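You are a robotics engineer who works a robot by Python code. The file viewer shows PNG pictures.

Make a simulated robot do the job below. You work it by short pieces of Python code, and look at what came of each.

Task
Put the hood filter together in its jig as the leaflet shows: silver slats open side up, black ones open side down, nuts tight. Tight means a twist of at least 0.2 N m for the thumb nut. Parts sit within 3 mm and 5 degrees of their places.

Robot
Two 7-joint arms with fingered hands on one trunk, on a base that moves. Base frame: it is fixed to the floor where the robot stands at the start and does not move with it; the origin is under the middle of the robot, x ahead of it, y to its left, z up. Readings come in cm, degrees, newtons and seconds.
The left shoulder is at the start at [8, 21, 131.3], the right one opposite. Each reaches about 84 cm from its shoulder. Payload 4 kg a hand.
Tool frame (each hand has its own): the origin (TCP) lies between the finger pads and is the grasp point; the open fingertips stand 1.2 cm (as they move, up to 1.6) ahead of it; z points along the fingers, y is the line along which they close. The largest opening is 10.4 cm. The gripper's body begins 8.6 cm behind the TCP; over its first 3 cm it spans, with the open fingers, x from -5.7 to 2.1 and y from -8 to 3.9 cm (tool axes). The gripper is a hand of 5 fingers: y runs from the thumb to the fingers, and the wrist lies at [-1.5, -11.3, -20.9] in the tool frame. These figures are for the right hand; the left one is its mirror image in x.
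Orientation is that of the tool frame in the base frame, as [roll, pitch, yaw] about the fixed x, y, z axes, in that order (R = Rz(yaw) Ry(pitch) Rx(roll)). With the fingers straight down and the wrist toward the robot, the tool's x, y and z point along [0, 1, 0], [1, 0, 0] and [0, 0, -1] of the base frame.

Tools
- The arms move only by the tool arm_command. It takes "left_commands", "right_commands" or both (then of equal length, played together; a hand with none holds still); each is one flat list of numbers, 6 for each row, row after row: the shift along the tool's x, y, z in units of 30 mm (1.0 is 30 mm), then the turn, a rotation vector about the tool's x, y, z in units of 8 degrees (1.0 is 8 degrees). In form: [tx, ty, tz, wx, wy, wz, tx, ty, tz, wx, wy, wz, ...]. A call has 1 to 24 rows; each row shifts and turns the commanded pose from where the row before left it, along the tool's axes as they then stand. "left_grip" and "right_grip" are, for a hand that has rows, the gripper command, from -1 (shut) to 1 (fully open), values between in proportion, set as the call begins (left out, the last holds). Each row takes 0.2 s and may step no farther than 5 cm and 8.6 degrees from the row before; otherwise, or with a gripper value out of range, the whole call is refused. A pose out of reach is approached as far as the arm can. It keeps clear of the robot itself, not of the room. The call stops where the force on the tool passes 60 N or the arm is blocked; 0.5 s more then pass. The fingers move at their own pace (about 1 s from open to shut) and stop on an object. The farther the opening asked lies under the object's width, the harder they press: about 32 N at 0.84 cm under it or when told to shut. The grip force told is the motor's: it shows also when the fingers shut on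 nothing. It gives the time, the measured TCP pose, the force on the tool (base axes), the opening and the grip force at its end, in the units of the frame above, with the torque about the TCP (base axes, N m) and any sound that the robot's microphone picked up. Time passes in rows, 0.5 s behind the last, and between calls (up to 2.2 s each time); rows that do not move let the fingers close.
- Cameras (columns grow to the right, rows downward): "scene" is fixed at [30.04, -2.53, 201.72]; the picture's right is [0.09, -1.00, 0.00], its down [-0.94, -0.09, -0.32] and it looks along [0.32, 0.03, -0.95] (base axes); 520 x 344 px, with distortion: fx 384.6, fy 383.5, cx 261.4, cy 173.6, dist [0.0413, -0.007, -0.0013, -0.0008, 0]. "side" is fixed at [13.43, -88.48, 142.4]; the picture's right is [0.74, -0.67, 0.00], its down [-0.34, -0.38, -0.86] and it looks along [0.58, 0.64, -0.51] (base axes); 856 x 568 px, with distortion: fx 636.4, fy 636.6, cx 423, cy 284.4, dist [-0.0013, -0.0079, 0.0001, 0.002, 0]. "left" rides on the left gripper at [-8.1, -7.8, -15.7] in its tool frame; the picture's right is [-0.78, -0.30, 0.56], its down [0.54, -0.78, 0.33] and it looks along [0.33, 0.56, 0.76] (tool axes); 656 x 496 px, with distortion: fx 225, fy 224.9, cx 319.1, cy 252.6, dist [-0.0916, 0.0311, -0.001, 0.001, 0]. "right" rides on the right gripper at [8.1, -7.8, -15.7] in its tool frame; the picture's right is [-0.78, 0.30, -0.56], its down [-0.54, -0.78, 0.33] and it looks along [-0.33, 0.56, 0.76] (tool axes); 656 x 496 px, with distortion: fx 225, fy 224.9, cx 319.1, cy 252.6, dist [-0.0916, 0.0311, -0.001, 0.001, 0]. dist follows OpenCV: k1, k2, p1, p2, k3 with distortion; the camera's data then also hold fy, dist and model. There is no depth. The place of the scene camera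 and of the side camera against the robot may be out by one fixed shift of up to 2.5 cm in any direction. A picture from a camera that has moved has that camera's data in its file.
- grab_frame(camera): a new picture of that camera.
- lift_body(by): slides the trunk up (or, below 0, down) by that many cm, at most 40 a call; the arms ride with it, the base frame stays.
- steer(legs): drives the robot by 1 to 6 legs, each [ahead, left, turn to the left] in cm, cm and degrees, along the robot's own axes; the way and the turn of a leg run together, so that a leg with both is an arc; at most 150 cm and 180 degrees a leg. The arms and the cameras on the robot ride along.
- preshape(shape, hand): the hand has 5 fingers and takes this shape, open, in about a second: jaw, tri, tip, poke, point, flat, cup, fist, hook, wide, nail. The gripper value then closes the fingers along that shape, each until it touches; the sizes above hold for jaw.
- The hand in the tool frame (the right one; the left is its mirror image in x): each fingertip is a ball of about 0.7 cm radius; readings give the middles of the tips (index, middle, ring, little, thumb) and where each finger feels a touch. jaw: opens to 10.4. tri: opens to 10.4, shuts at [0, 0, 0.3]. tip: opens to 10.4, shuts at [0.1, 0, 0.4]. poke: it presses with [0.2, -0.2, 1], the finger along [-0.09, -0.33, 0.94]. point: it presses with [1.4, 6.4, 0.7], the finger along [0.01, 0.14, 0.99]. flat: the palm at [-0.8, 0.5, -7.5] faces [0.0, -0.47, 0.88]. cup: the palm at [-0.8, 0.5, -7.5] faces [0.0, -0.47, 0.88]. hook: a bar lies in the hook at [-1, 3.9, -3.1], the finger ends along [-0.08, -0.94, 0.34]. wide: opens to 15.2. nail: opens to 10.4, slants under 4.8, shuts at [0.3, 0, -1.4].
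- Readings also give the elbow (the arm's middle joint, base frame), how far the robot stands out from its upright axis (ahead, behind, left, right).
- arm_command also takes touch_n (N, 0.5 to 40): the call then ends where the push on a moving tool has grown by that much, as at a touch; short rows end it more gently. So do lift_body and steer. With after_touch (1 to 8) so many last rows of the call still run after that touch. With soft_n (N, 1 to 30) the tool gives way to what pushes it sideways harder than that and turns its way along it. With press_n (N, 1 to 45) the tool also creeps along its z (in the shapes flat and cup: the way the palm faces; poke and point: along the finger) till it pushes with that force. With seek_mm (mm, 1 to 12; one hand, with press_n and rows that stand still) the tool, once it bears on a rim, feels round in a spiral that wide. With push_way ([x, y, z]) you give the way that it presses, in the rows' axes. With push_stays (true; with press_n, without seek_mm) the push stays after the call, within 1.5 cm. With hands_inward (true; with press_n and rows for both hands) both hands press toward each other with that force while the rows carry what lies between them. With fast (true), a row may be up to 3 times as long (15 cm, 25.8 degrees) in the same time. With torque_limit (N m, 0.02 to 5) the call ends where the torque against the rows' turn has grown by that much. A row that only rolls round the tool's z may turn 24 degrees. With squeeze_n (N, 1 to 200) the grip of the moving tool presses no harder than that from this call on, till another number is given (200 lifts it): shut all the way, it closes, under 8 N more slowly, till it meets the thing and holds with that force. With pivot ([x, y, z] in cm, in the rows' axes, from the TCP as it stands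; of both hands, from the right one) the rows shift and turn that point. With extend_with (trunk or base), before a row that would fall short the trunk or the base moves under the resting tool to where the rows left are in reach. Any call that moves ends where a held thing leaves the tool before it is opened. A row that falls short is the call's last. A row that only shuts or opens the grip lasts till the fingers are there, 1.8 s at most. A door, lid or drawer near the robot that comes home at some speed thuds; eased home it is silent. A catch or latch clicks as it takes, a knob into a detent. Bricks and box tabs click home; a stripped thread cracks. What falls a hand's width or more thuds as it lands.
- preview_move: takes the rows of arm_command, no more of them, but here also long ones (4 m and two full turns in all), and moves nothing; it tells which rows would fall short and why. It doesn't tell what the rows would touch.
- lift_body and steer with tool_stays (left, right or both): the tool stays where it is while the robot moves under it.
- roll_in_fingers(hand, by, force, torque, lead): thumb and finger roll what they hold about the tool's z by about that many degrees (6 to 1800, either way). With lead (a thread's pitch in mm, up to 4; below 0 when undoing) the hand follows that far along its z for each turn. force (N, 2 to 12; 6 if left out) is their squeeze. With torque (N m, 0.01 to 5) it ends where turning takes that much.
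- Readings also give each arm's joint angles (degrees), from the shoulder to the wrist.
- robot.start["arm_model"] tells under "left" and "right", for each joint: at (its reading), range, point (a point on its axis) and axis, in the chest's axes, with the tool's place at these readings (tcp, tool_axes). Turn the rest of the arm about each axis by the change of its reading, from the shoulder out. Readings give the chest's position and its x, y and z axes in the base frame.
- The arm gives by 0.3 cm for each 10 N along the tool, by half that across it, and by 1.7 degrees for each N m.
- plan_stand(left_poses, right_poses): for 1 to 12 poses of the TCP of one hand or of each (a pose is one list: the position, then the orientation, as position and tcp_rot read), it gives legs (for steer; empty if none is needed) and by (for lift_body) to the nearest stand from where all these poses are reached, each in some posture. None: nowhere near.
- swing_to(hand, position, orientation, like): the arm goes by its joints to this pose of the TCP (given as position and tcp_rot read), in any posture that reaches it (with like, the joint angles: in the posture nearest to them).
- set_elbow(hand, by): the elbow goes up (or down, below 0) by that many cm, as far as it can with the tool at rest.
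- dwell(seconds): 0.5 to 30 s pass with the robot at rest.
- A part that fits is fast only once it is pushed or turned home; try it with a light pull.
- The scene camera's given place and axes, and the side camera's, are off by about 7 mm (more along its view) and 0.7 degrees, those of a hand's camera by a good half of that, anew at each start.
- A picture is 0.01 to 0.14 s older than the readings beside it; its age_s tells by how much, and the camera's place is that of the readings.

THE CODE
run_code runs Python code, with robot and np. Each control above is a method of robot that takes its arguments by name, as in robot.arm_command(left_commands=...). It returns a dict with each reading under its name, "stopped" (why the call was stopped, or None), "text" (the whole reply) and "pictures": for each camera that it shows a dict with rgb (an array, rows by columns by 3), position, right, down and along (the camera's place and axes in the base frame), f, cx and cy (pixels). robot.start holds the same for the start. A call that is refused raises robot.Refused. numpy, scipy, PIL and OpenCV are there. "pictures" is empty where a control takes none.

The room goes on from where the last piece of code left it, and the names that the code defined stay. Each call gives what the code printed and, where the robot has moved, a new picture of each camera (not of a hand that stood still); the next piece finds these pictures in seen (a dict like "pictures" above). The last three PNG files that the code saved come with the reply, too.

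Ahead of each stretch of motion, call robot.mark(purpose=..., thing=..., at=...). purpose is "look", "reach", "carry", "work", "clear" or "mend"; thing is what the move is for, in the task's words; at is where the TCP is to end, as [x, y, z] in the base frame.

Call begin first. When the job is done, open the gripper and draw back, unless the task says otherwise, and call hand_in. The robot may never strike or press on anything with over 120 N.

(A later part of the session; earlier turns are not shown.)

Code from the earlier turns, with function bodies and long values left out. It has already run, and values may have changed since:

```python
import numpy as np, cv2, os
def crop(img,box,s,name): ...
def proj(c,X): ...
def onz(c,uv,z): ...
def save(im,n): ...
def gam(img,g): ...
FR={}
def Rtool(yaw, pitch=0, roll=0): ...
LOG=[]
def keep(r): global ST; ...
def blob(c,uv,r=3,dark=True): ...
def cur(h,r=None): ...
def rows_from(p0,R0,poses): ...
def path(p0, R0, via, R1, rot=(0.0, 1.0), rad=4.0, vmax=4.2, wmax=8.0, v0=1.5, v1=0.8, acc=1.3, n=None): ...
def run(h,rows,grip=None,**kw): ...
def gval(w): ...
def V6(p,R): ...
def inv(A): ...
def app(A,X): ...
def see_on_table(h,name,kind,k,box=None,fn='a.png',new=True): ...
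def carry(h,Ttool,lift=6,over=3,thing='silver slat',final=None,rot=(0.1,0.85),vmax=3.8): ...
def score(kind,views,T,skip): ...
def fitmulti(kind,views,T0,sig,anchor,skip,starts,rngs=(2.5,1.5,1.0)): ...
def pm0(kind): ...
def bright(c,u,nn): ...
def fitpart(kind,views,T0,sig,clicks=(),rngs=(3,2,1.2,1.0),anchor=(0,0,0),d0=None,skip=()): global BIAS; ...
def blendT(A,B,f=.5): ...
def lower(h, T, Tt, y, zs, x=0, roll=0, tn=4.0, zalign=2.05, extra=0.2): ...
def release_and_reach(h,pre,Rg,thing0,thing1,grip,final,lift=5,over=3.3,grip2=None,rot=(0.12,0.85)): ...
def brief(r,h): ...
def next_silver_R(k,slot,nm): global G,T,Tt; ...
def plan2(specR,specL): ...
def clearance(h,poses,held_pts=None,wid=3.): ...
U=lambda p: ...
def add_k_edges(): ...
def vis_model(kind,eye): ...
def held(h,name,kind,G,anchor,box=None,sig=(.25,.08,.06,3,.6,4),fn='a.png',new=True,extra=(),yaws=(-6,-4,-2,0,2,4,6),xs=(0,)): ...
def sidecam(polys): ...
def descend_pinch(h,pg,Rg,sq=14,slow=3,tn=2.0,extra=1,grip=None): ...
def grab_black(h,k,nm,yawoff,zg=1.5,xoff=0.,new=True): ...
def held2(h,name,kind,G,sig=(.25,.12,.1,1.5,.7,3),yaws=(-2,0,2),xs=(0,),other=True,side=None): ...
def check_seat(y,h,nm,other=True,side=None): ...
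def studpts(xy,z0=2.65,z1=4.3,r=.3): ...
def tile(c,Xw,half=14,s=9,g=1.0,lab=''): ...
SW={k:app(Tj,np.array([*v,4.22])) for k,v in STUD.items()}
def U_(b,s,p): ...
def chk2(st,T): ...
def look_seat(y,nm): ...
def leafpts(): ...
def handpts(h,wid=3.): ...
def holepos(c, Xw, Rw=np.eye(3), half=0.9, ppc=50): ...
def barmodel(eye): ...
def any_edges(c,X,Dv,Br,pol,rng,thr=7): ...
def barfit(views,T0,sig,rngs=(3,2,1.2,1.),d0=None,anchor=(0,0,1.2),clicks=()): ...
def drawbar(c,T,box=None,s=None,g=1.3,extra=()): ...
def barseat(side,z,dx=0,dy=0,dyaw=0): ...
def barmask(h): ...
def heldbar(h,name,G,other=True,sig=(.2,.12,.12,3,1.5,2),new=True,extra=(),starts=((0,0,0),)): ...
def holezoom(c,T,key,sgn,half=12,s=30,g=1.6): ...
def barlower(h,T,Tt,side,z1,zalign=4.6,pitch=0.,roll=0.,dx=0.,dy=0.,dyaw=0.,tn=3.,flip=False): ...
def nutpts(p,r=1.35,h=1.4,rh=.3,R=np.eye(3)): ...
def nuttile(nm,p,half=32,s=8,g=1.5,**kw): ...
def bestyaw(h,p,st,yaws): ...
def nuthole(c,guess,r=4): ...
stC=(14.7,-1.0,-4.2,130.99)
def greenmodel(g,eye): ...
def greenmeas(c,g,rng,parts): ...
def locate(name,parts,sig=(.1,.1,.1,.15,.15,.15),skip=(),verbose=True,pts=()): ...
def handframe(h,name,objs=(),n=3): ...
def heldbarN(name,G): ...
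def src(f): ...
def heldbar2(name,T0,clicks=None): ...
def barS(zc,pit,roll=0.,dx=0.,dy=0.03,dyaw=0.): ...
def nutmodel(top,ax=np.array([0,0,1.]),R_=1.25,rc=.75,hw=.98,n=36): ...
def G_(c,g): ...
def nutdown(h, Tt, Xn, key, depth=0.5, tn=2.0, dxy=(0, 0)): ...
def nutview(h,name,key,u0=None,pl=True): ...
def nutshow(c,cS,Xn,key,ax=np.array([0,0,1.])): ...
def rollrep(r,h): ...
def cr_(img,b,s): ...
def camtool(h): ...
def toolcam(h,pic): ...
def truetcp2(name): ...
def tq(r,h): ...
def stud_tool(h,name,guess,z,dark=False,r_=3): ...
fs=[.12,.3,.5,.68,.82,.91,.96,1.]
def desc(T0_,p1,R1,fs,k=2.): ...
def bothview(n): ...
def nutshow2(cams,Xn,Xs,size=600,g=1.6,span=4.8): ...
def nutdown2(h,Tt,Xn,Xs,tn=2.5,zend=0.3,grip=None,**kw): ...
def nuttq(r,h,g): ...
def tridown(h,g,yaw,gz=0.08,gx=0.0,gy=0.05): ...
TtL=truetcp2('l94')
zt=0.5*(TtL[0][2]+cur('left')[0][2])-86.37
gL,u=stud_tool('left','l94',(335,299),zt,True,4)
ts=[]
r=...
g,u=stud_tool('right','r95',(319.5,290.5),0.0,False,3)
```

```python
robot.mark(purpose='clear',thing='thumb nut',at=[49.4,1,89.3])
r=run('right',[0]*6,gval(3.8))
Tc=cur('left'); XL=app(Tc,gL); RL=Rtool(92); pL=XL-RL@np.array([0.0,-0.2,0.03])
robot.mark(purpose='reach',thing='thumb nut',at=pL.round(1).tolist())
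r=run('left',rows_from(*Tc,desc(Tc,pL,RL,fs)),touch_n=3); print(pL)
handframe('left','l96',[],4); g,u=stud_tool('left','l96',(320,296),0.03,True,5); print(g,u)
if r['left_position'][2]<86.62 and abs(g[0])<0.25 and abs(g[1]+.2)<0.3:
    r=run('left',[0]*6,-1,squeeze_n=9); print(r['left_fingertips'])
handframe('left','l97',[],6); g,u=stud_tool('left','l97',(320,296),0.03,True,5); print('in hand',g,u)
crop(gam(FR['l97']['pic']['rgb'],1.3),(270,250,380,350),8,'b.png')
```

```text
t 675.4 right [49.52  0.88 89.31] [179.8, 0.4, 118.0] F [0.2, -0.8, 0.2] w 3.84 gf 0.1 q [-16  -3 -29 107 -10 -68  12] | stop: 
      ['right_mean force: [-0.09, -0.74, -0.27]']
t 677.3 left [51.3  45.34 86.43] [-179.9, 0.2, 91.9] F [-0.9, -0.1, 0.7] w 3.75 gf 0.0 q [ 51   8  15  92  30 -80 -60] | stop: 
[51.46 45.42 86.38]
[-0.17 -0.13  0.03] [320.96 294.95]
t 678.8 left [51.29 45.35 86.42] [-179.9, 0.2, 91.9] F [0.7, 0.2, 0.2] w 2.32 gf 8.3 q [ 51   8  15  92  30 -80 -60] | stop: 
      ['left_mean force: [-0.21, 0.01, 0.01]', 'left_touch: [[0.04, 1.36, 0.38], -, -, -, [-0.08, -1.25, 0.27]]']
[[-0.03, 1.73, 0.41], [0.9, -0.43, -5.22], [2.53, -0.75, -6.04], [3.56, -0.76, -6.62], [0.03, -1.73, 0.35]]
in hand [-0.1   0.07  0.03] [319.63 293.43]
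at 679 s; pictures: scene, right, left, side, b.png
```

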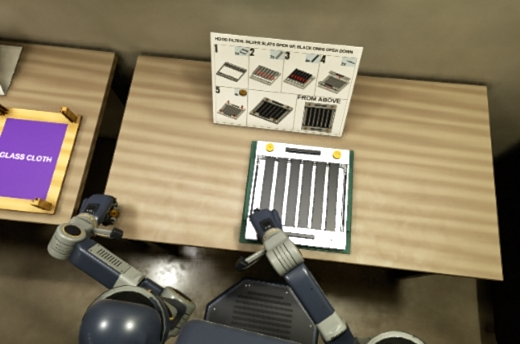

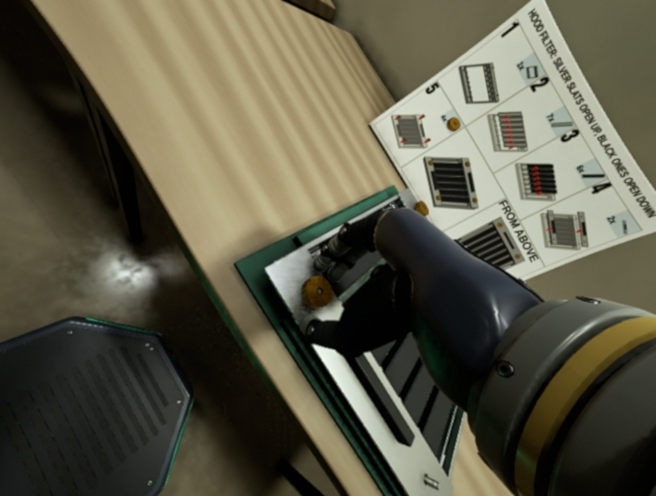

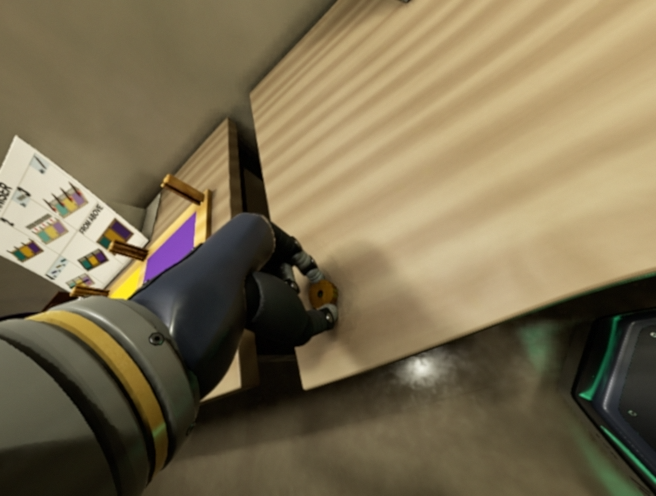

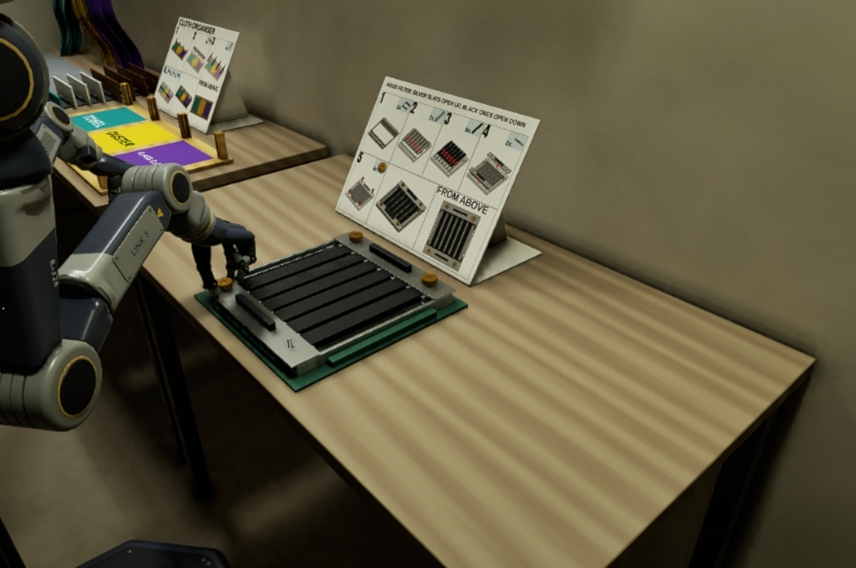

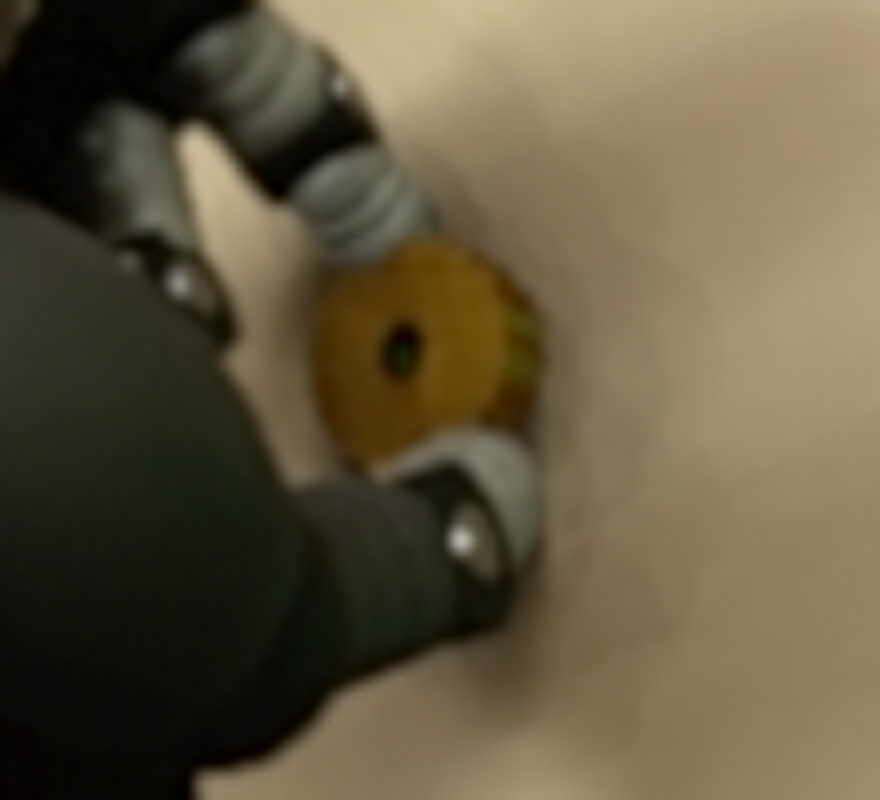

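```python
RL=Rtool(50); Gl=np.array([-0.08,0.05,0.03]); pL=SW['NR']+[0,-0.05,1.38+1.2]-RL@Gl
RR=Rtool(125); pR=np.array([57.5,-33.,96.])
p0,_=cur('right'); q0,_=cur('left')
posesL=path(*cur('left'),[q0+[0,0,8.5],pL+[0,3,3.5],pL],RL,rot=(.12,.9),rad=[5,3],v0=.6,v1=.5)
n=len(posesL); pr_=path(*cur('right'),[p0+[0,0,6],pR],RR,rot=(.15,1),rad=3.5,v0=.8,n=n-4); posesR=pr_+[pr_[-1]]*4
print(n,[round(float(np.linalg.norm(a[0]-b[0]))) for a,b in zip(posesL,posesR)])
cmd=dict(right_commands=rows_from(*cur('right'),posesR),left_commands=rows_from(*cur('left'),posesL))
pv=robot.preview_move(**cmd); print(pv['text'][:200])
if pv['text'].startswith('every row'):
    robot.mark(purpose='carry',thing='thumb nut',at=pL.round(1).tolist())
    r=keep(robot.arm_command(**cmd)); brief(r,'right'); brief(r,'left'); print(pL)
    cR,cL,cS,TtR,TtL=bothview(98); print(V6(*TtL))
    uL=blob(cL,np.array([319.6,293.5]),5); Xg=app(TtL,onz(toolcam('left',FR['l98']['pic']),uL,0.03)); Xs=SW['NR'].copy(); print(uL,Xg-Xs)
    im,bx=nutshow2([cL,cR,cS],Xg,Xs,640,1.3,5); save(im,'a.png')
```

```text
20 [45, 45, 44, 42, 41, 40, 38, 37, 36, 35, 34, 33, 32, 30, 27, 24, 21, 18, 17, 16]
every row is in reach
left fingertips at the last pose, as now bent (base frame): [[50.3, -21.0, 91.0], [49.2, -18.9, 96.7], [50.0, -17.5, 97.5], [50.5, -16.7, 98.1], [47.6, -18.8, 91.1]]
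right finger
t 684.0 right [ 57.03 -32.63  95.75] [-180.0, -0.5, 124.5] F [-0.8, 0.2, 0.1] w 3.84 gf 0.0 q [  22   17    8  100   33 -100  -58] | stop: 
t 684.0 left [ 48.89 -19.86  91.51] [180.0, -0.5, 50.4] F [-0.2, 0.0, -0.6] w 2.24 gf 9.2 q [-17  26 -55  90  -2 -75  39] | stop: 
      ['left_touch: [[-0.04, 1.38, 0.35], -, -, -, [-0.13, -1.13, 0.22]]']
[ 48.6  -19.88  91.82]
locate r98 [-0.02  0.09 -0.01 -0.   -0.01 -0.22] n 80 53 med 0.23 0.08
locate l98 [0.04 0.01 0.07 0.06 0.07 0.  ] n 14 51 med 0.07 0.07
[ 48.92 -19.95  91.38 179.98  -0.47  50.3 ]
[320.03 293.22] [ 0.29 -0.17  2.14]
[((298, 265, 364, 331), 9), ((120, 185, 184, 249), 10), ((269, 314, 313, 358), 14)]
at 684 s; pictures: scene, right, left, side, a.png
```

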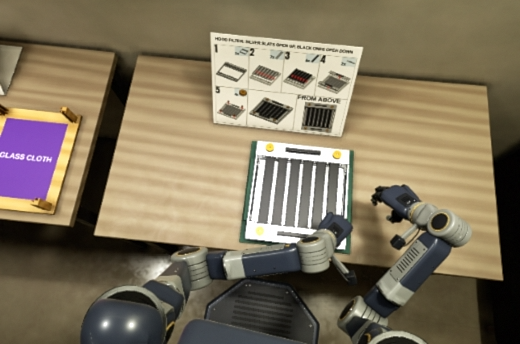

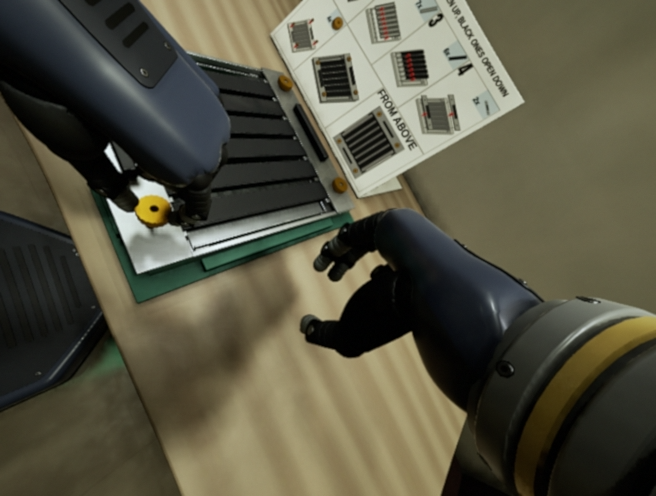

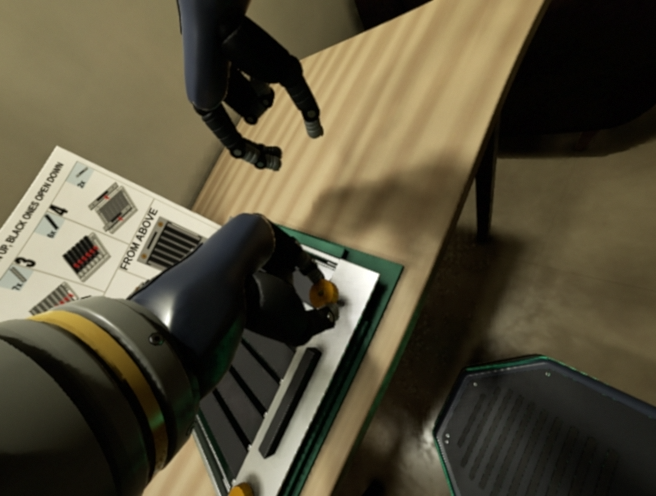

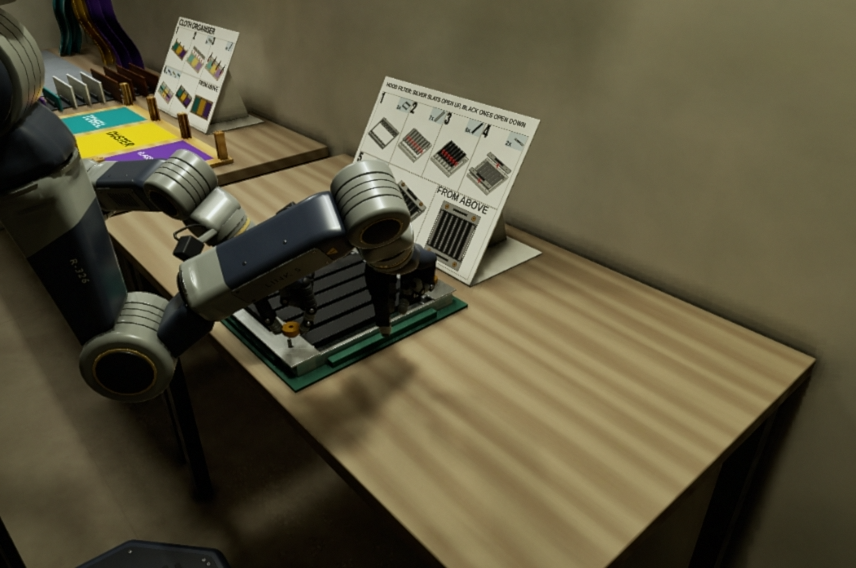

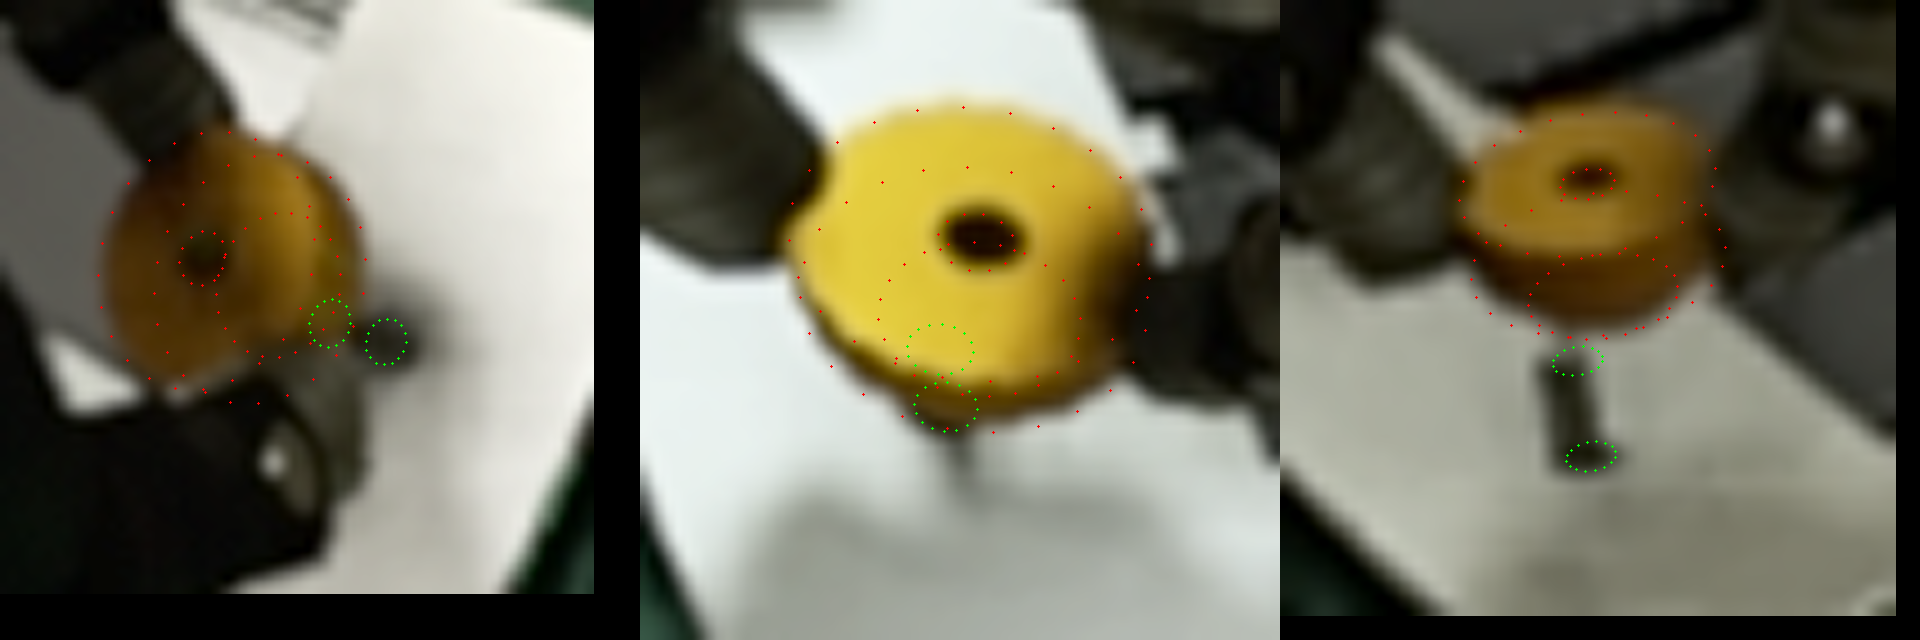

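```python
Xs=SW['NR']+[-0.10,0.07,0]; Xg=Xg+[0,0,0.07]; Gl=app(inv(TtL),Xg)
R1=Rtool(50.3); tgt=np.r_[Xs[:2]+(Xg-Xs)[:2]*0.1,Xs[2]+1.85]; A=(tgt-R1@Gl,R1)
robot.mark(purpose='carry',thing='thumb nut',at=A[0].round(1).tolist())
r=run('left',rows_from(*TtL,[blendT(TtL,A,f) for f in(.35,.75,1)]),touch_n=2.5)
cR,cL,cS,TtR,TtL=bothview(99); Xg=app(TtL,Gl); print(V6(*TtL),Xg-Xs)
im,bx=nutshow2([cL,cR,cS],Xg,Xs,640,1.3,4.5); save(im,'a.png')
```

```text
t 685.0 left [ 48.44 -19.58  91.16] [-179.8, 0.2, 50.5] F [-0.8, 1.0, -0.7] w 2.19 gf 8.7 q [-16  24 -56  90  -2 -74  39] | stop: 
      ['left_touch: [[0.0, 1.44, 0.41], -, -, -, [-0.12, -1.11, 0.3]]']
locate r99 [-0.04  0.08 -0.05  0.02 -0.03 -0.18] n 81 52 med 0.2 0.13
locate l99 [-0.06  0.01  0.02  0.02 -0.05  0.09] n 14 51 med 0.1 0.08
[  48.54  -19.66   91.   -179.94    0.08   50.44] [0.01 0.05 1.84]
[((299, 266, 359, 326), 10), ((118, 188, 176, 246), 11), ((270, 318, 308, 356), 16)]
at 685 s; pictures: scene, left, side, a.png
```

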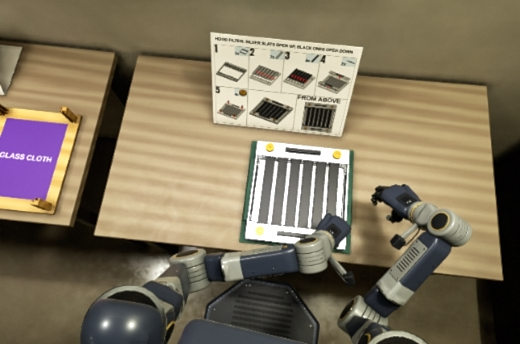

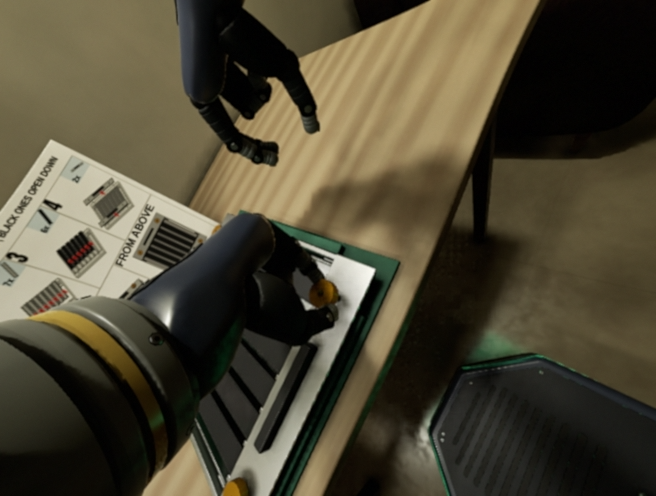

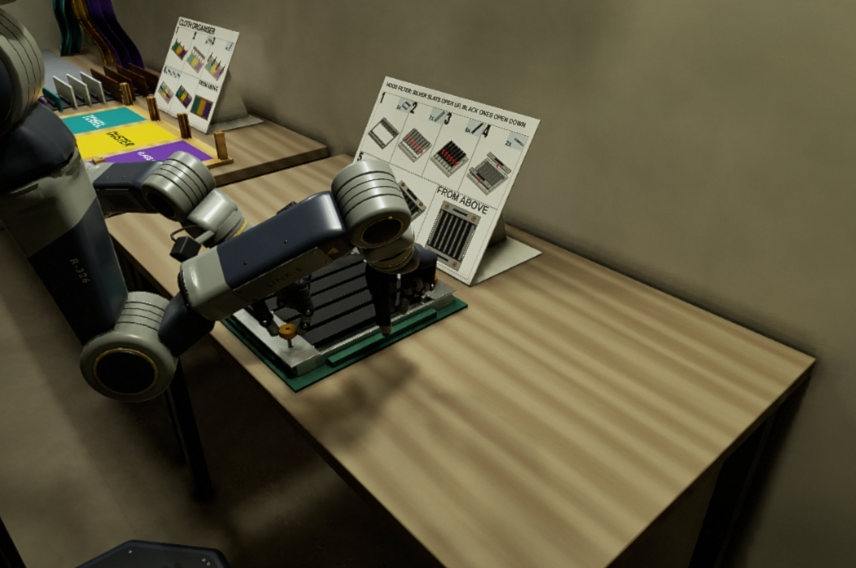

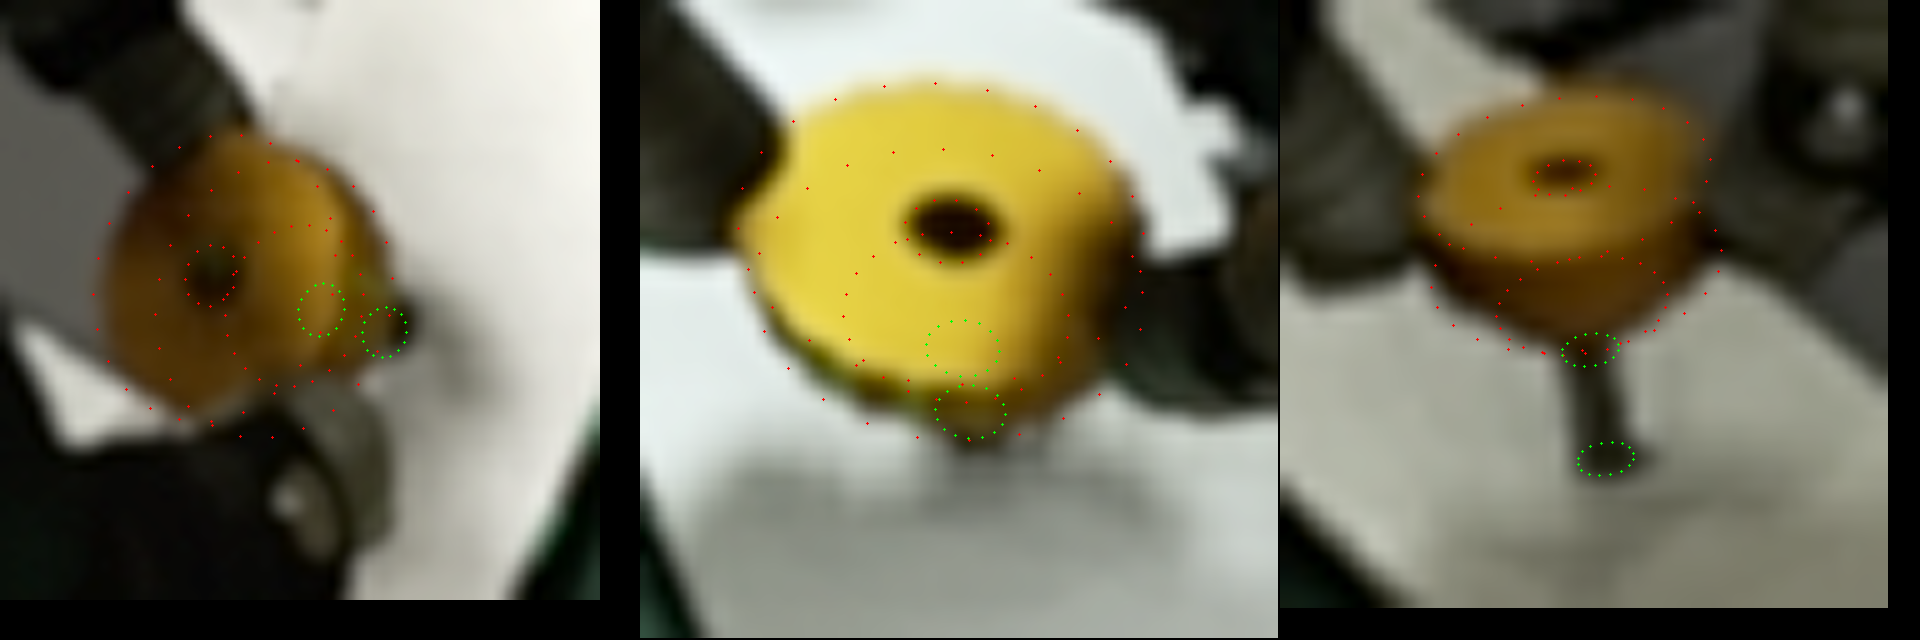

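```python
r=nutdown2('left',TtL,Xg,np.r_[Xg[:2]+[0,-0.02],Xs[2]])
cR,cL,cS,TtR,TtL=bothview(100); Xg2=app(TtL,Gl); print(V6(*TtL),Xg2-Xs)
im,bx=nutshow2([cL,cR,cS],Xg2,Xs,640,1.3,4.5); save(im,'a.png')
```

```text
t 687.2 left [ 48.53 -19.65  89.8 ] [-180.0, 0.2, 50.4] F [-0.5, -1.6, -1.3] w 2.15 gf 8.7 q [-16  23 -56  89  -3 -72  39] | stop: stopped in row 8 (left hand): the force on the tool changed by as much as was asked; the commanded pose now li
      ['left_touch: [[0.01, 1.37, 0.42], -, -, -, [-0.12, -1.13, 0.31]]']
moved [ 0.09 -0.07 -1.36] rows 11
locate r100 [-0.04  0.08 -0.05  0.02 -0.03 -0.19] n 92 51 med 0.22 0.13
locate l100 [0.06 0.01 0.03 0.04 0.09 0.05] n 7 51 med 0.12 0.1
[  48.56  -19.61   89.8  -179.91    0.25   50.39] [0.03 0.09 0.64]
[((295, 265, 355, 325), 10), ((119, 192, 175, 248), 11), ((270, 322, 308, 360), 16)]
at 687 s; pictures: scene, left, side, a.png
```

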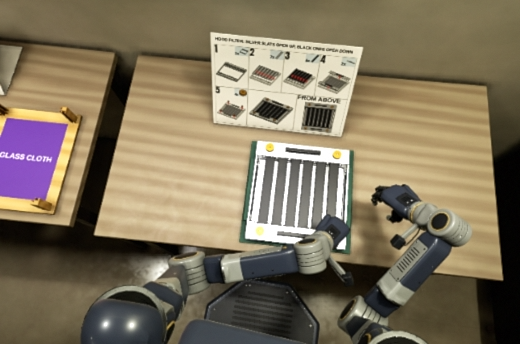

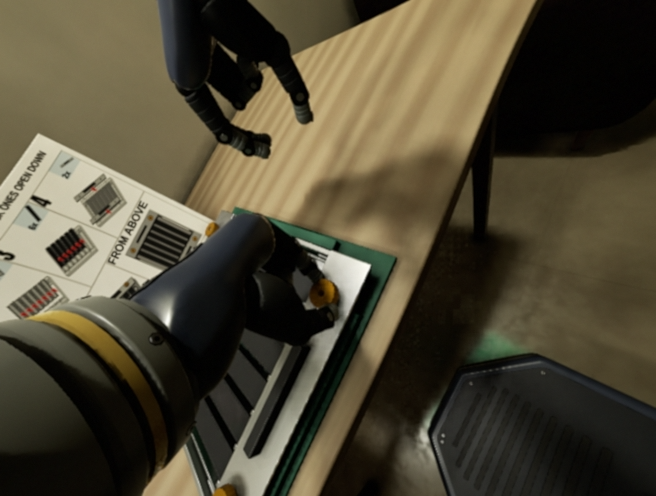

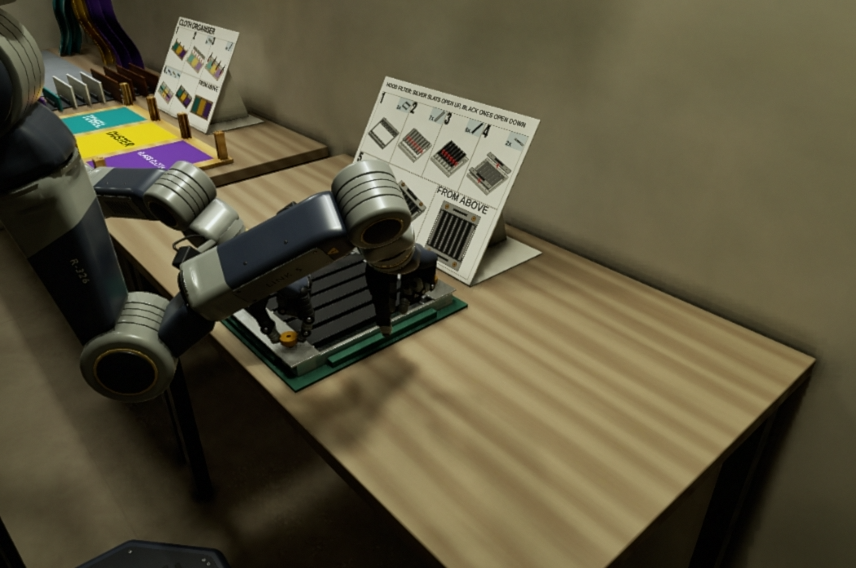

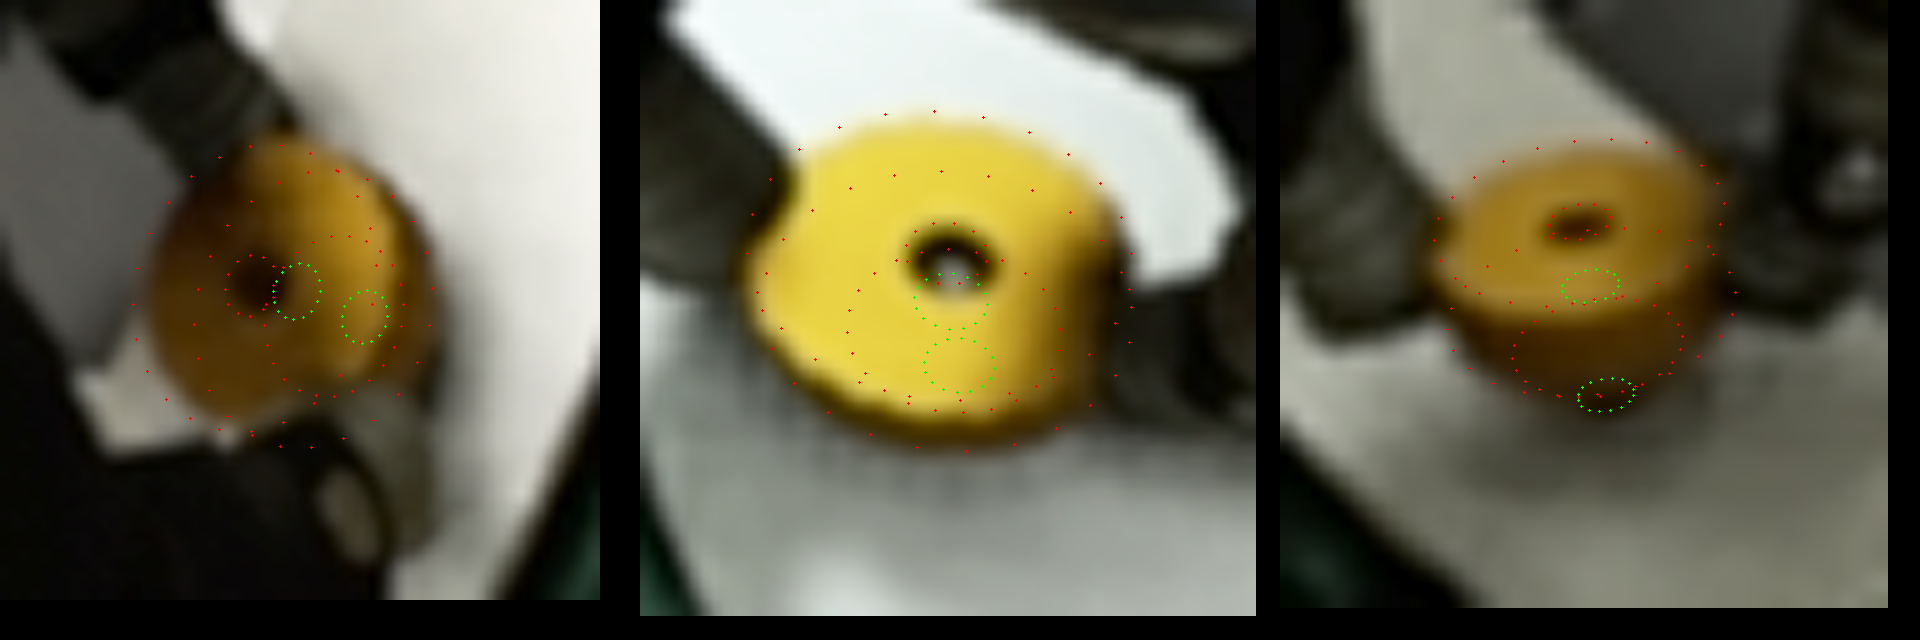

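```python
robot.mark(purpose='work',thing='thumb nut',at=[48.55,-19.7,89.45])
r=keep(robot.roll_in_fingers(hand='left',by=1000,force=6,torque=0.07,lead=1.0)); rollrep(r,'left'); print(r['stopped'], r.get('left_touch'), r.get('left_mean force'))
cR,cL,cS,TtR,TtL=bothview(101); print(V6(*TtL))
im,bx=nutshow2([cL,cR,cS],Xs+[0,0,.05],Xs,640,1.3,4); save(im,'a.png')
```

```text
['t: 738.7', 'fingers rolled: 997.0', 'strokes: 26'] [48.48, -19.57, 89.82] [-180.0, 0.2, 50.4] [0.6, -0.3, -1.0] [0.01, 0.04, -0.01] 2.91
None None None
locate r101 [-0.04  0.08 -0.05  0.02 -0.03 -0.18] n 91 50 med 0.21 0.12
locate l101 [-0.01  0.04  0.1   0.01  0.03 -0.04] n 7 52 med 0.13 0.06
[  48.59  -19.58   89.54 -179.93    0.13   50.35]
[((299, 267, 353, 321), 11), ((122, 197, 172, 247), 12), ((272, 326, 306, 360), 18)]
at 739 s; pictures: scene, left, side, a.png
```

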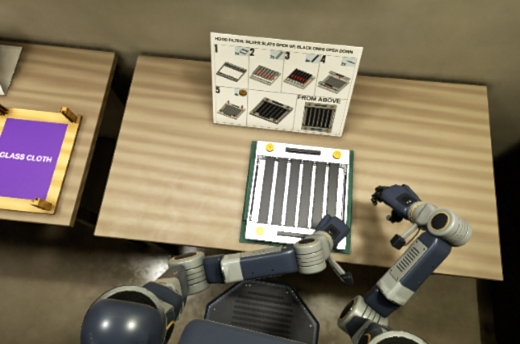

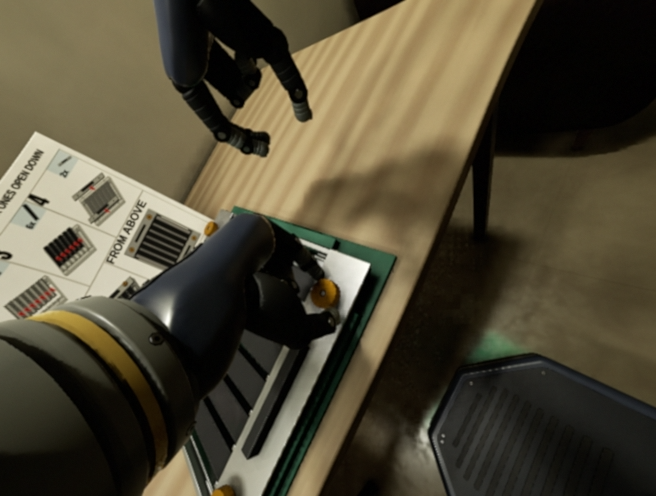

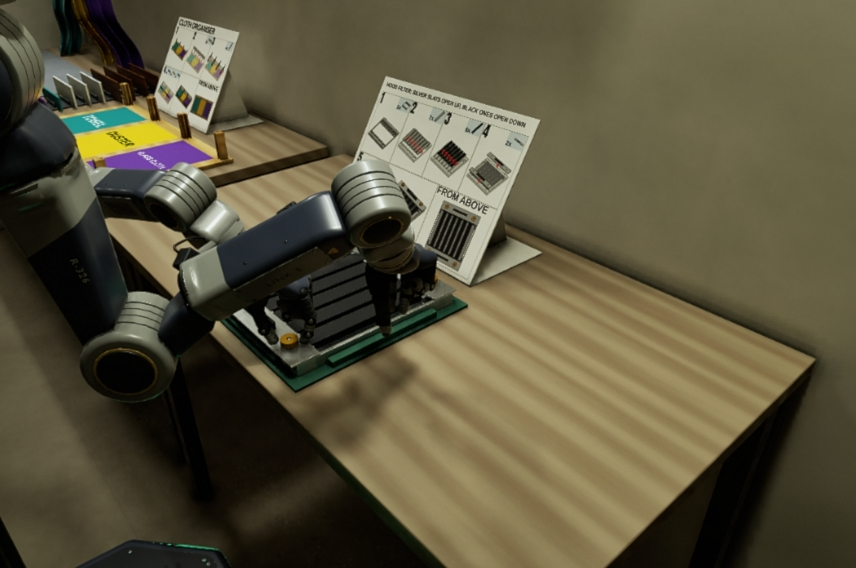

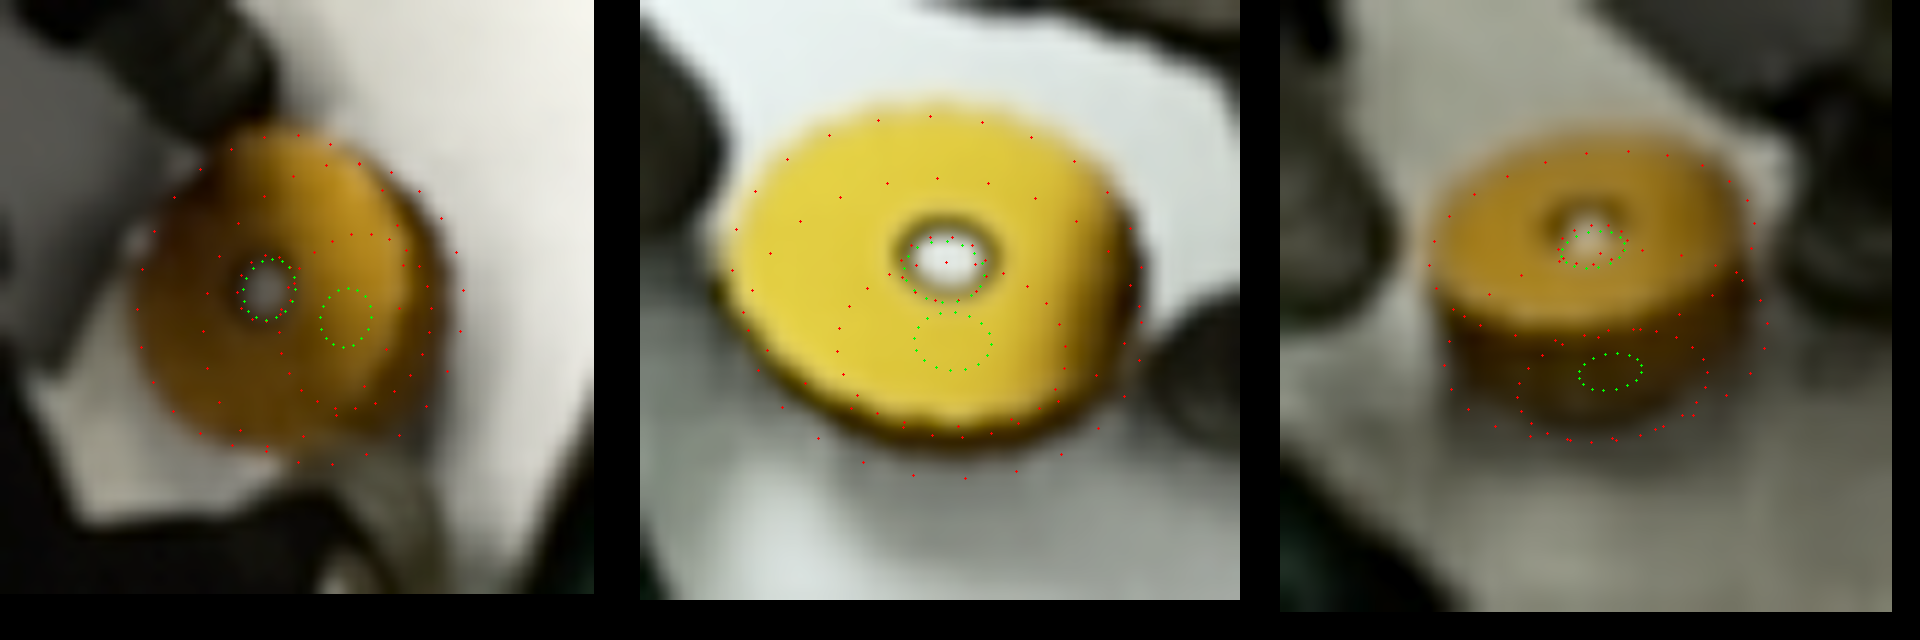

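```python
robot.mark(purpose='work',thing='thumb nut',at=[48.55,-19.65,89.45])
r=keep(robot.roll_in_fingers(hand='left',by=360,force=6,torque=0.07,lead=1.0)); rollrep(r,'left'); print(r['stopped'], r.get('left_touch'), r.get('left_mean force'))
cR,cL,cS,TtR,TtL=bothview(102); print(V6(*TtL))
im,bx=nutshow2([cL,cR,cS],Xs+[0,0,.05],Xs,640,1.3,4); save(im,'a.png')
```

```text
['t: 745.9', 'fingers rolled: 69.0', 'strokes: 2', 'stopped: the twist at the wrist rose to the torque asked for'] [48.48, -19.57, 89.82] [-180.0, 0.2, 50.4] [0.3, -0.1, 0.0] [-0.02, -0.01, 0.02] 2.42
the twist at the wrist rose to the torque asked for None [1.12, -0.94, -0.08]
locate r102 [-0.03  0.08 -0.05  0.02 -0.04 -0.18] n 91 53 med 0.19 0.13
locate l102 [-0.01  0.04  0.09  0.    0.03 -0.04] n 7 52 med 0.06 0.07
[  48.58  -19.58   89.55 -179.93    0.13   50.36]
[((299, 267, 353, 321), 11), ((122, 197, 172, 247), 12), ((272, 326, 306, 360), 18)]
at 746 s; pictures: scene, left, side, a.png
```

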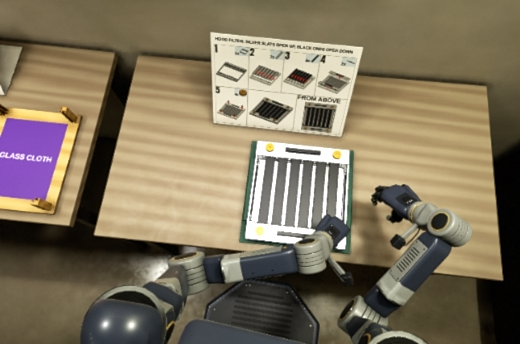

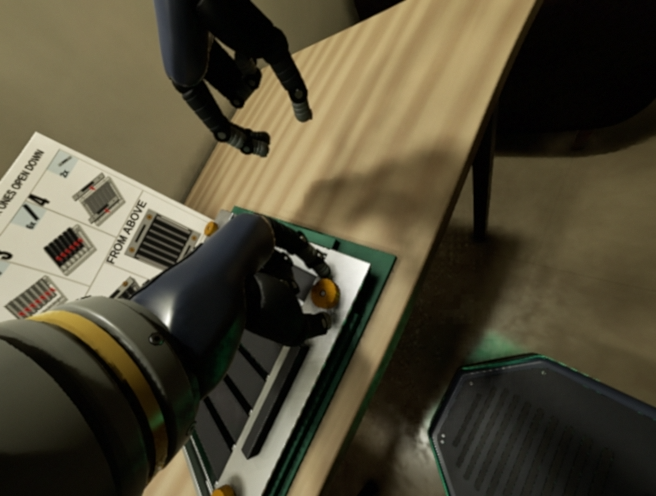

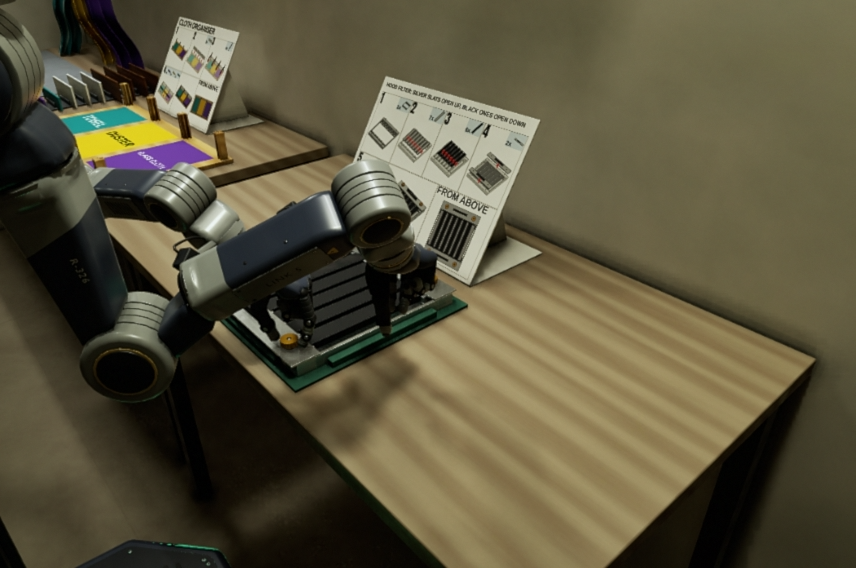

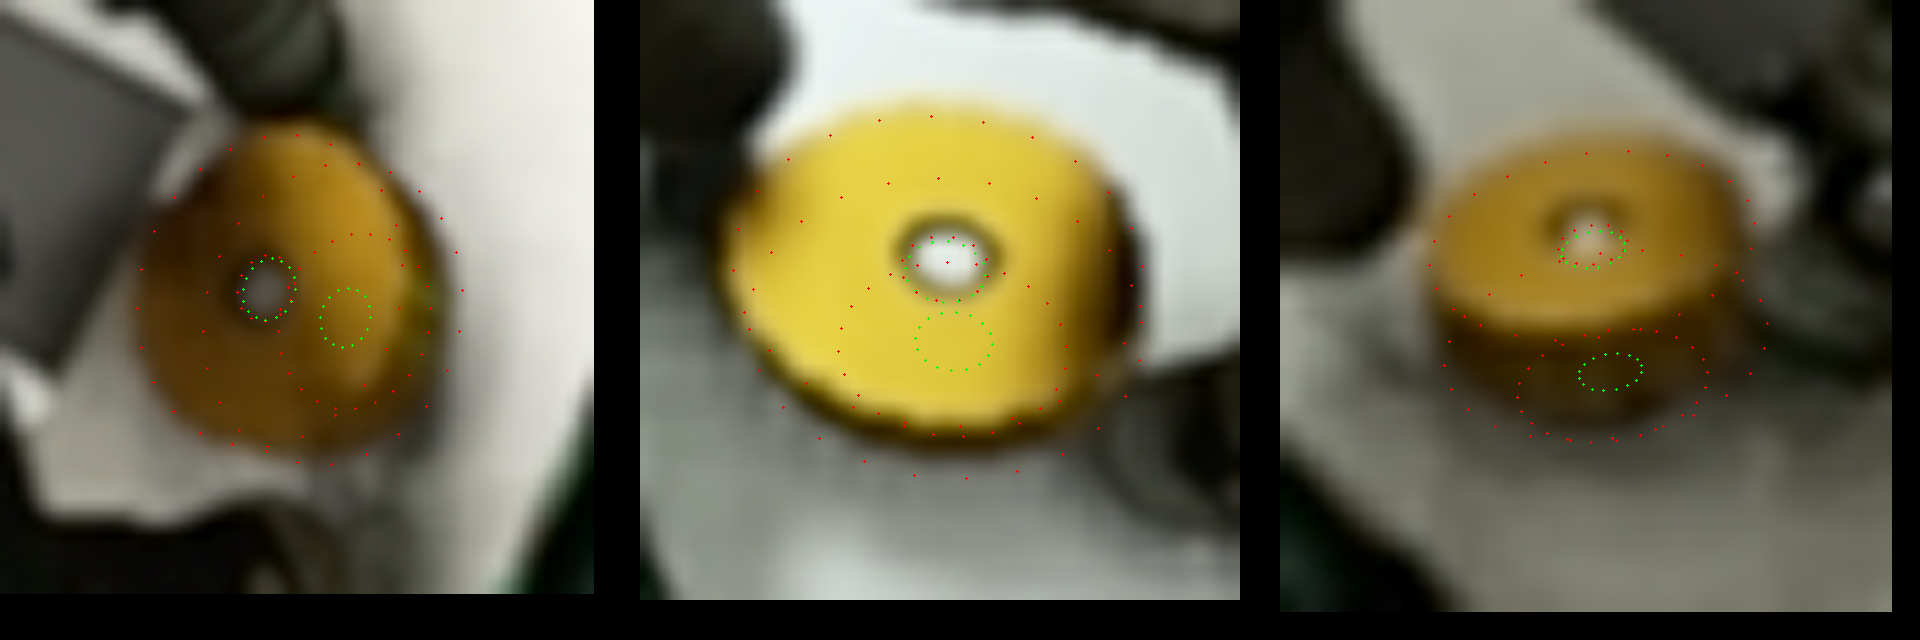

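```python
XNR=np.array([48.49,-19.84,89.3])
robot.mark(purpose='clear',thing='thumb nut',at=[50,20,101])
r=run('left',[0]*6,gval(3.9))
q0,_=cur('left'); RL=Rtool(65); pL=np.array([52.,20.,101.])
posesL=path(*cur('left'),[q0+[0,0,6.5],pL],RL,rot=(.1,1),rad=3,v0=.8,v1=.8)
RR=Rtool(138); pR=XNR-RR@np.array([0,0.05,0])+[0,0,2.1]
n=len(posesL); pr_=path(*TtR,[pR+[1.5,-2.2,2.5],pR],RR,rot=(0,.85),rad=2.5,n=n-3,v0=.4,v1=.4,vmax=2.2); posesR=[TtR]*3+pr_
print(n,[round(float(np.linalg.norm(a[0]-b[0]))) for a,b in zip(posesL,posesR)])
cmd=dict(right_commands=rows_from(*TtR,posesR),left_commands=rows_from(*cur('left'),posesL))
pv=robot.preview_move(**cmd); print(pv['text'][:100])
if pv['text'].startswith('every row'):
    robot.mark(purpose='reach',thing='thumb nut',at=pR.round(1).tolist())
    r=keep(robot.arm_command(**cmd)); brief(r,'right'); brief(r,'left'); print(pR,pL)
    cR,cL,cS,TtR,TtL=bothview(103); print(V6(*TtR))
    zt=0.5*(TtR[0][2]+cur('right')[0][2])-XNR[2]
    g,u=stud_tool('right','r103',proj(cR,XNR),zt,False,3); print(g,u)
    im,bx=nutshow2([cR,cS],XNR+[0,0,.05],XNR,640,1.3,5); save(im,'a.png')
```

```text
t 746.7 left [ 48.49 -19.57  89.82] [-180.0, 0.2, 50.4] F [0.8, 0.0, -0.5] w 3.73 gf 0.0 q [-16  23 -56  88  -3 -72  39] | stop: 
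      ['left_mean force: [0.03, -0.35, 0.07]']
13 [16, 16, 18, 21, 23, 25, 28, 30, 33, 36, 38, 40, 41]
every row is in reach
left fingertips at the last pose, as now bent (base frame): [[54.5, 18.8, 100.
t 750.4 right [ 48.55 -19.82  91.51] [-179.8, -0.1, 138.0] F [0.2, -0.7, 0.5] w 3.84 gf 0.0 q [ 13  -8   0 115  33 -90 -60] | stop: 
t 750.4 left [ 52.08  19.99 100.79] [180.0, -0.1, 64.6] F [0.2, 0.0, -0.5] w 3.72 gf 0.1 q [  38    0  -13  131   26 -101  -34] | stop: 
[ 48.46 -19.88  91.4 ] [ 52.  20. 101.]
locate r103 [-0.03  0.04 -0.06  0.02 -0.04 -0.1 ] n 32 52 med 0.19 0.1
locate l103 [-0.16  0.16 -0.04 -0.11 -0.03 -0.09] n 103 84 med 0.18 0.25
[ 48.39 -19.77  91.37 180.    -0.13 138.  ]
[-0.14  0.04  2.14] [309.98 297.67]
[((274, 266, 340, 332), 9), ((268, 321, 310, 363), 15)]
at 750 s; pictures: scene, right, left, side, a.png
```

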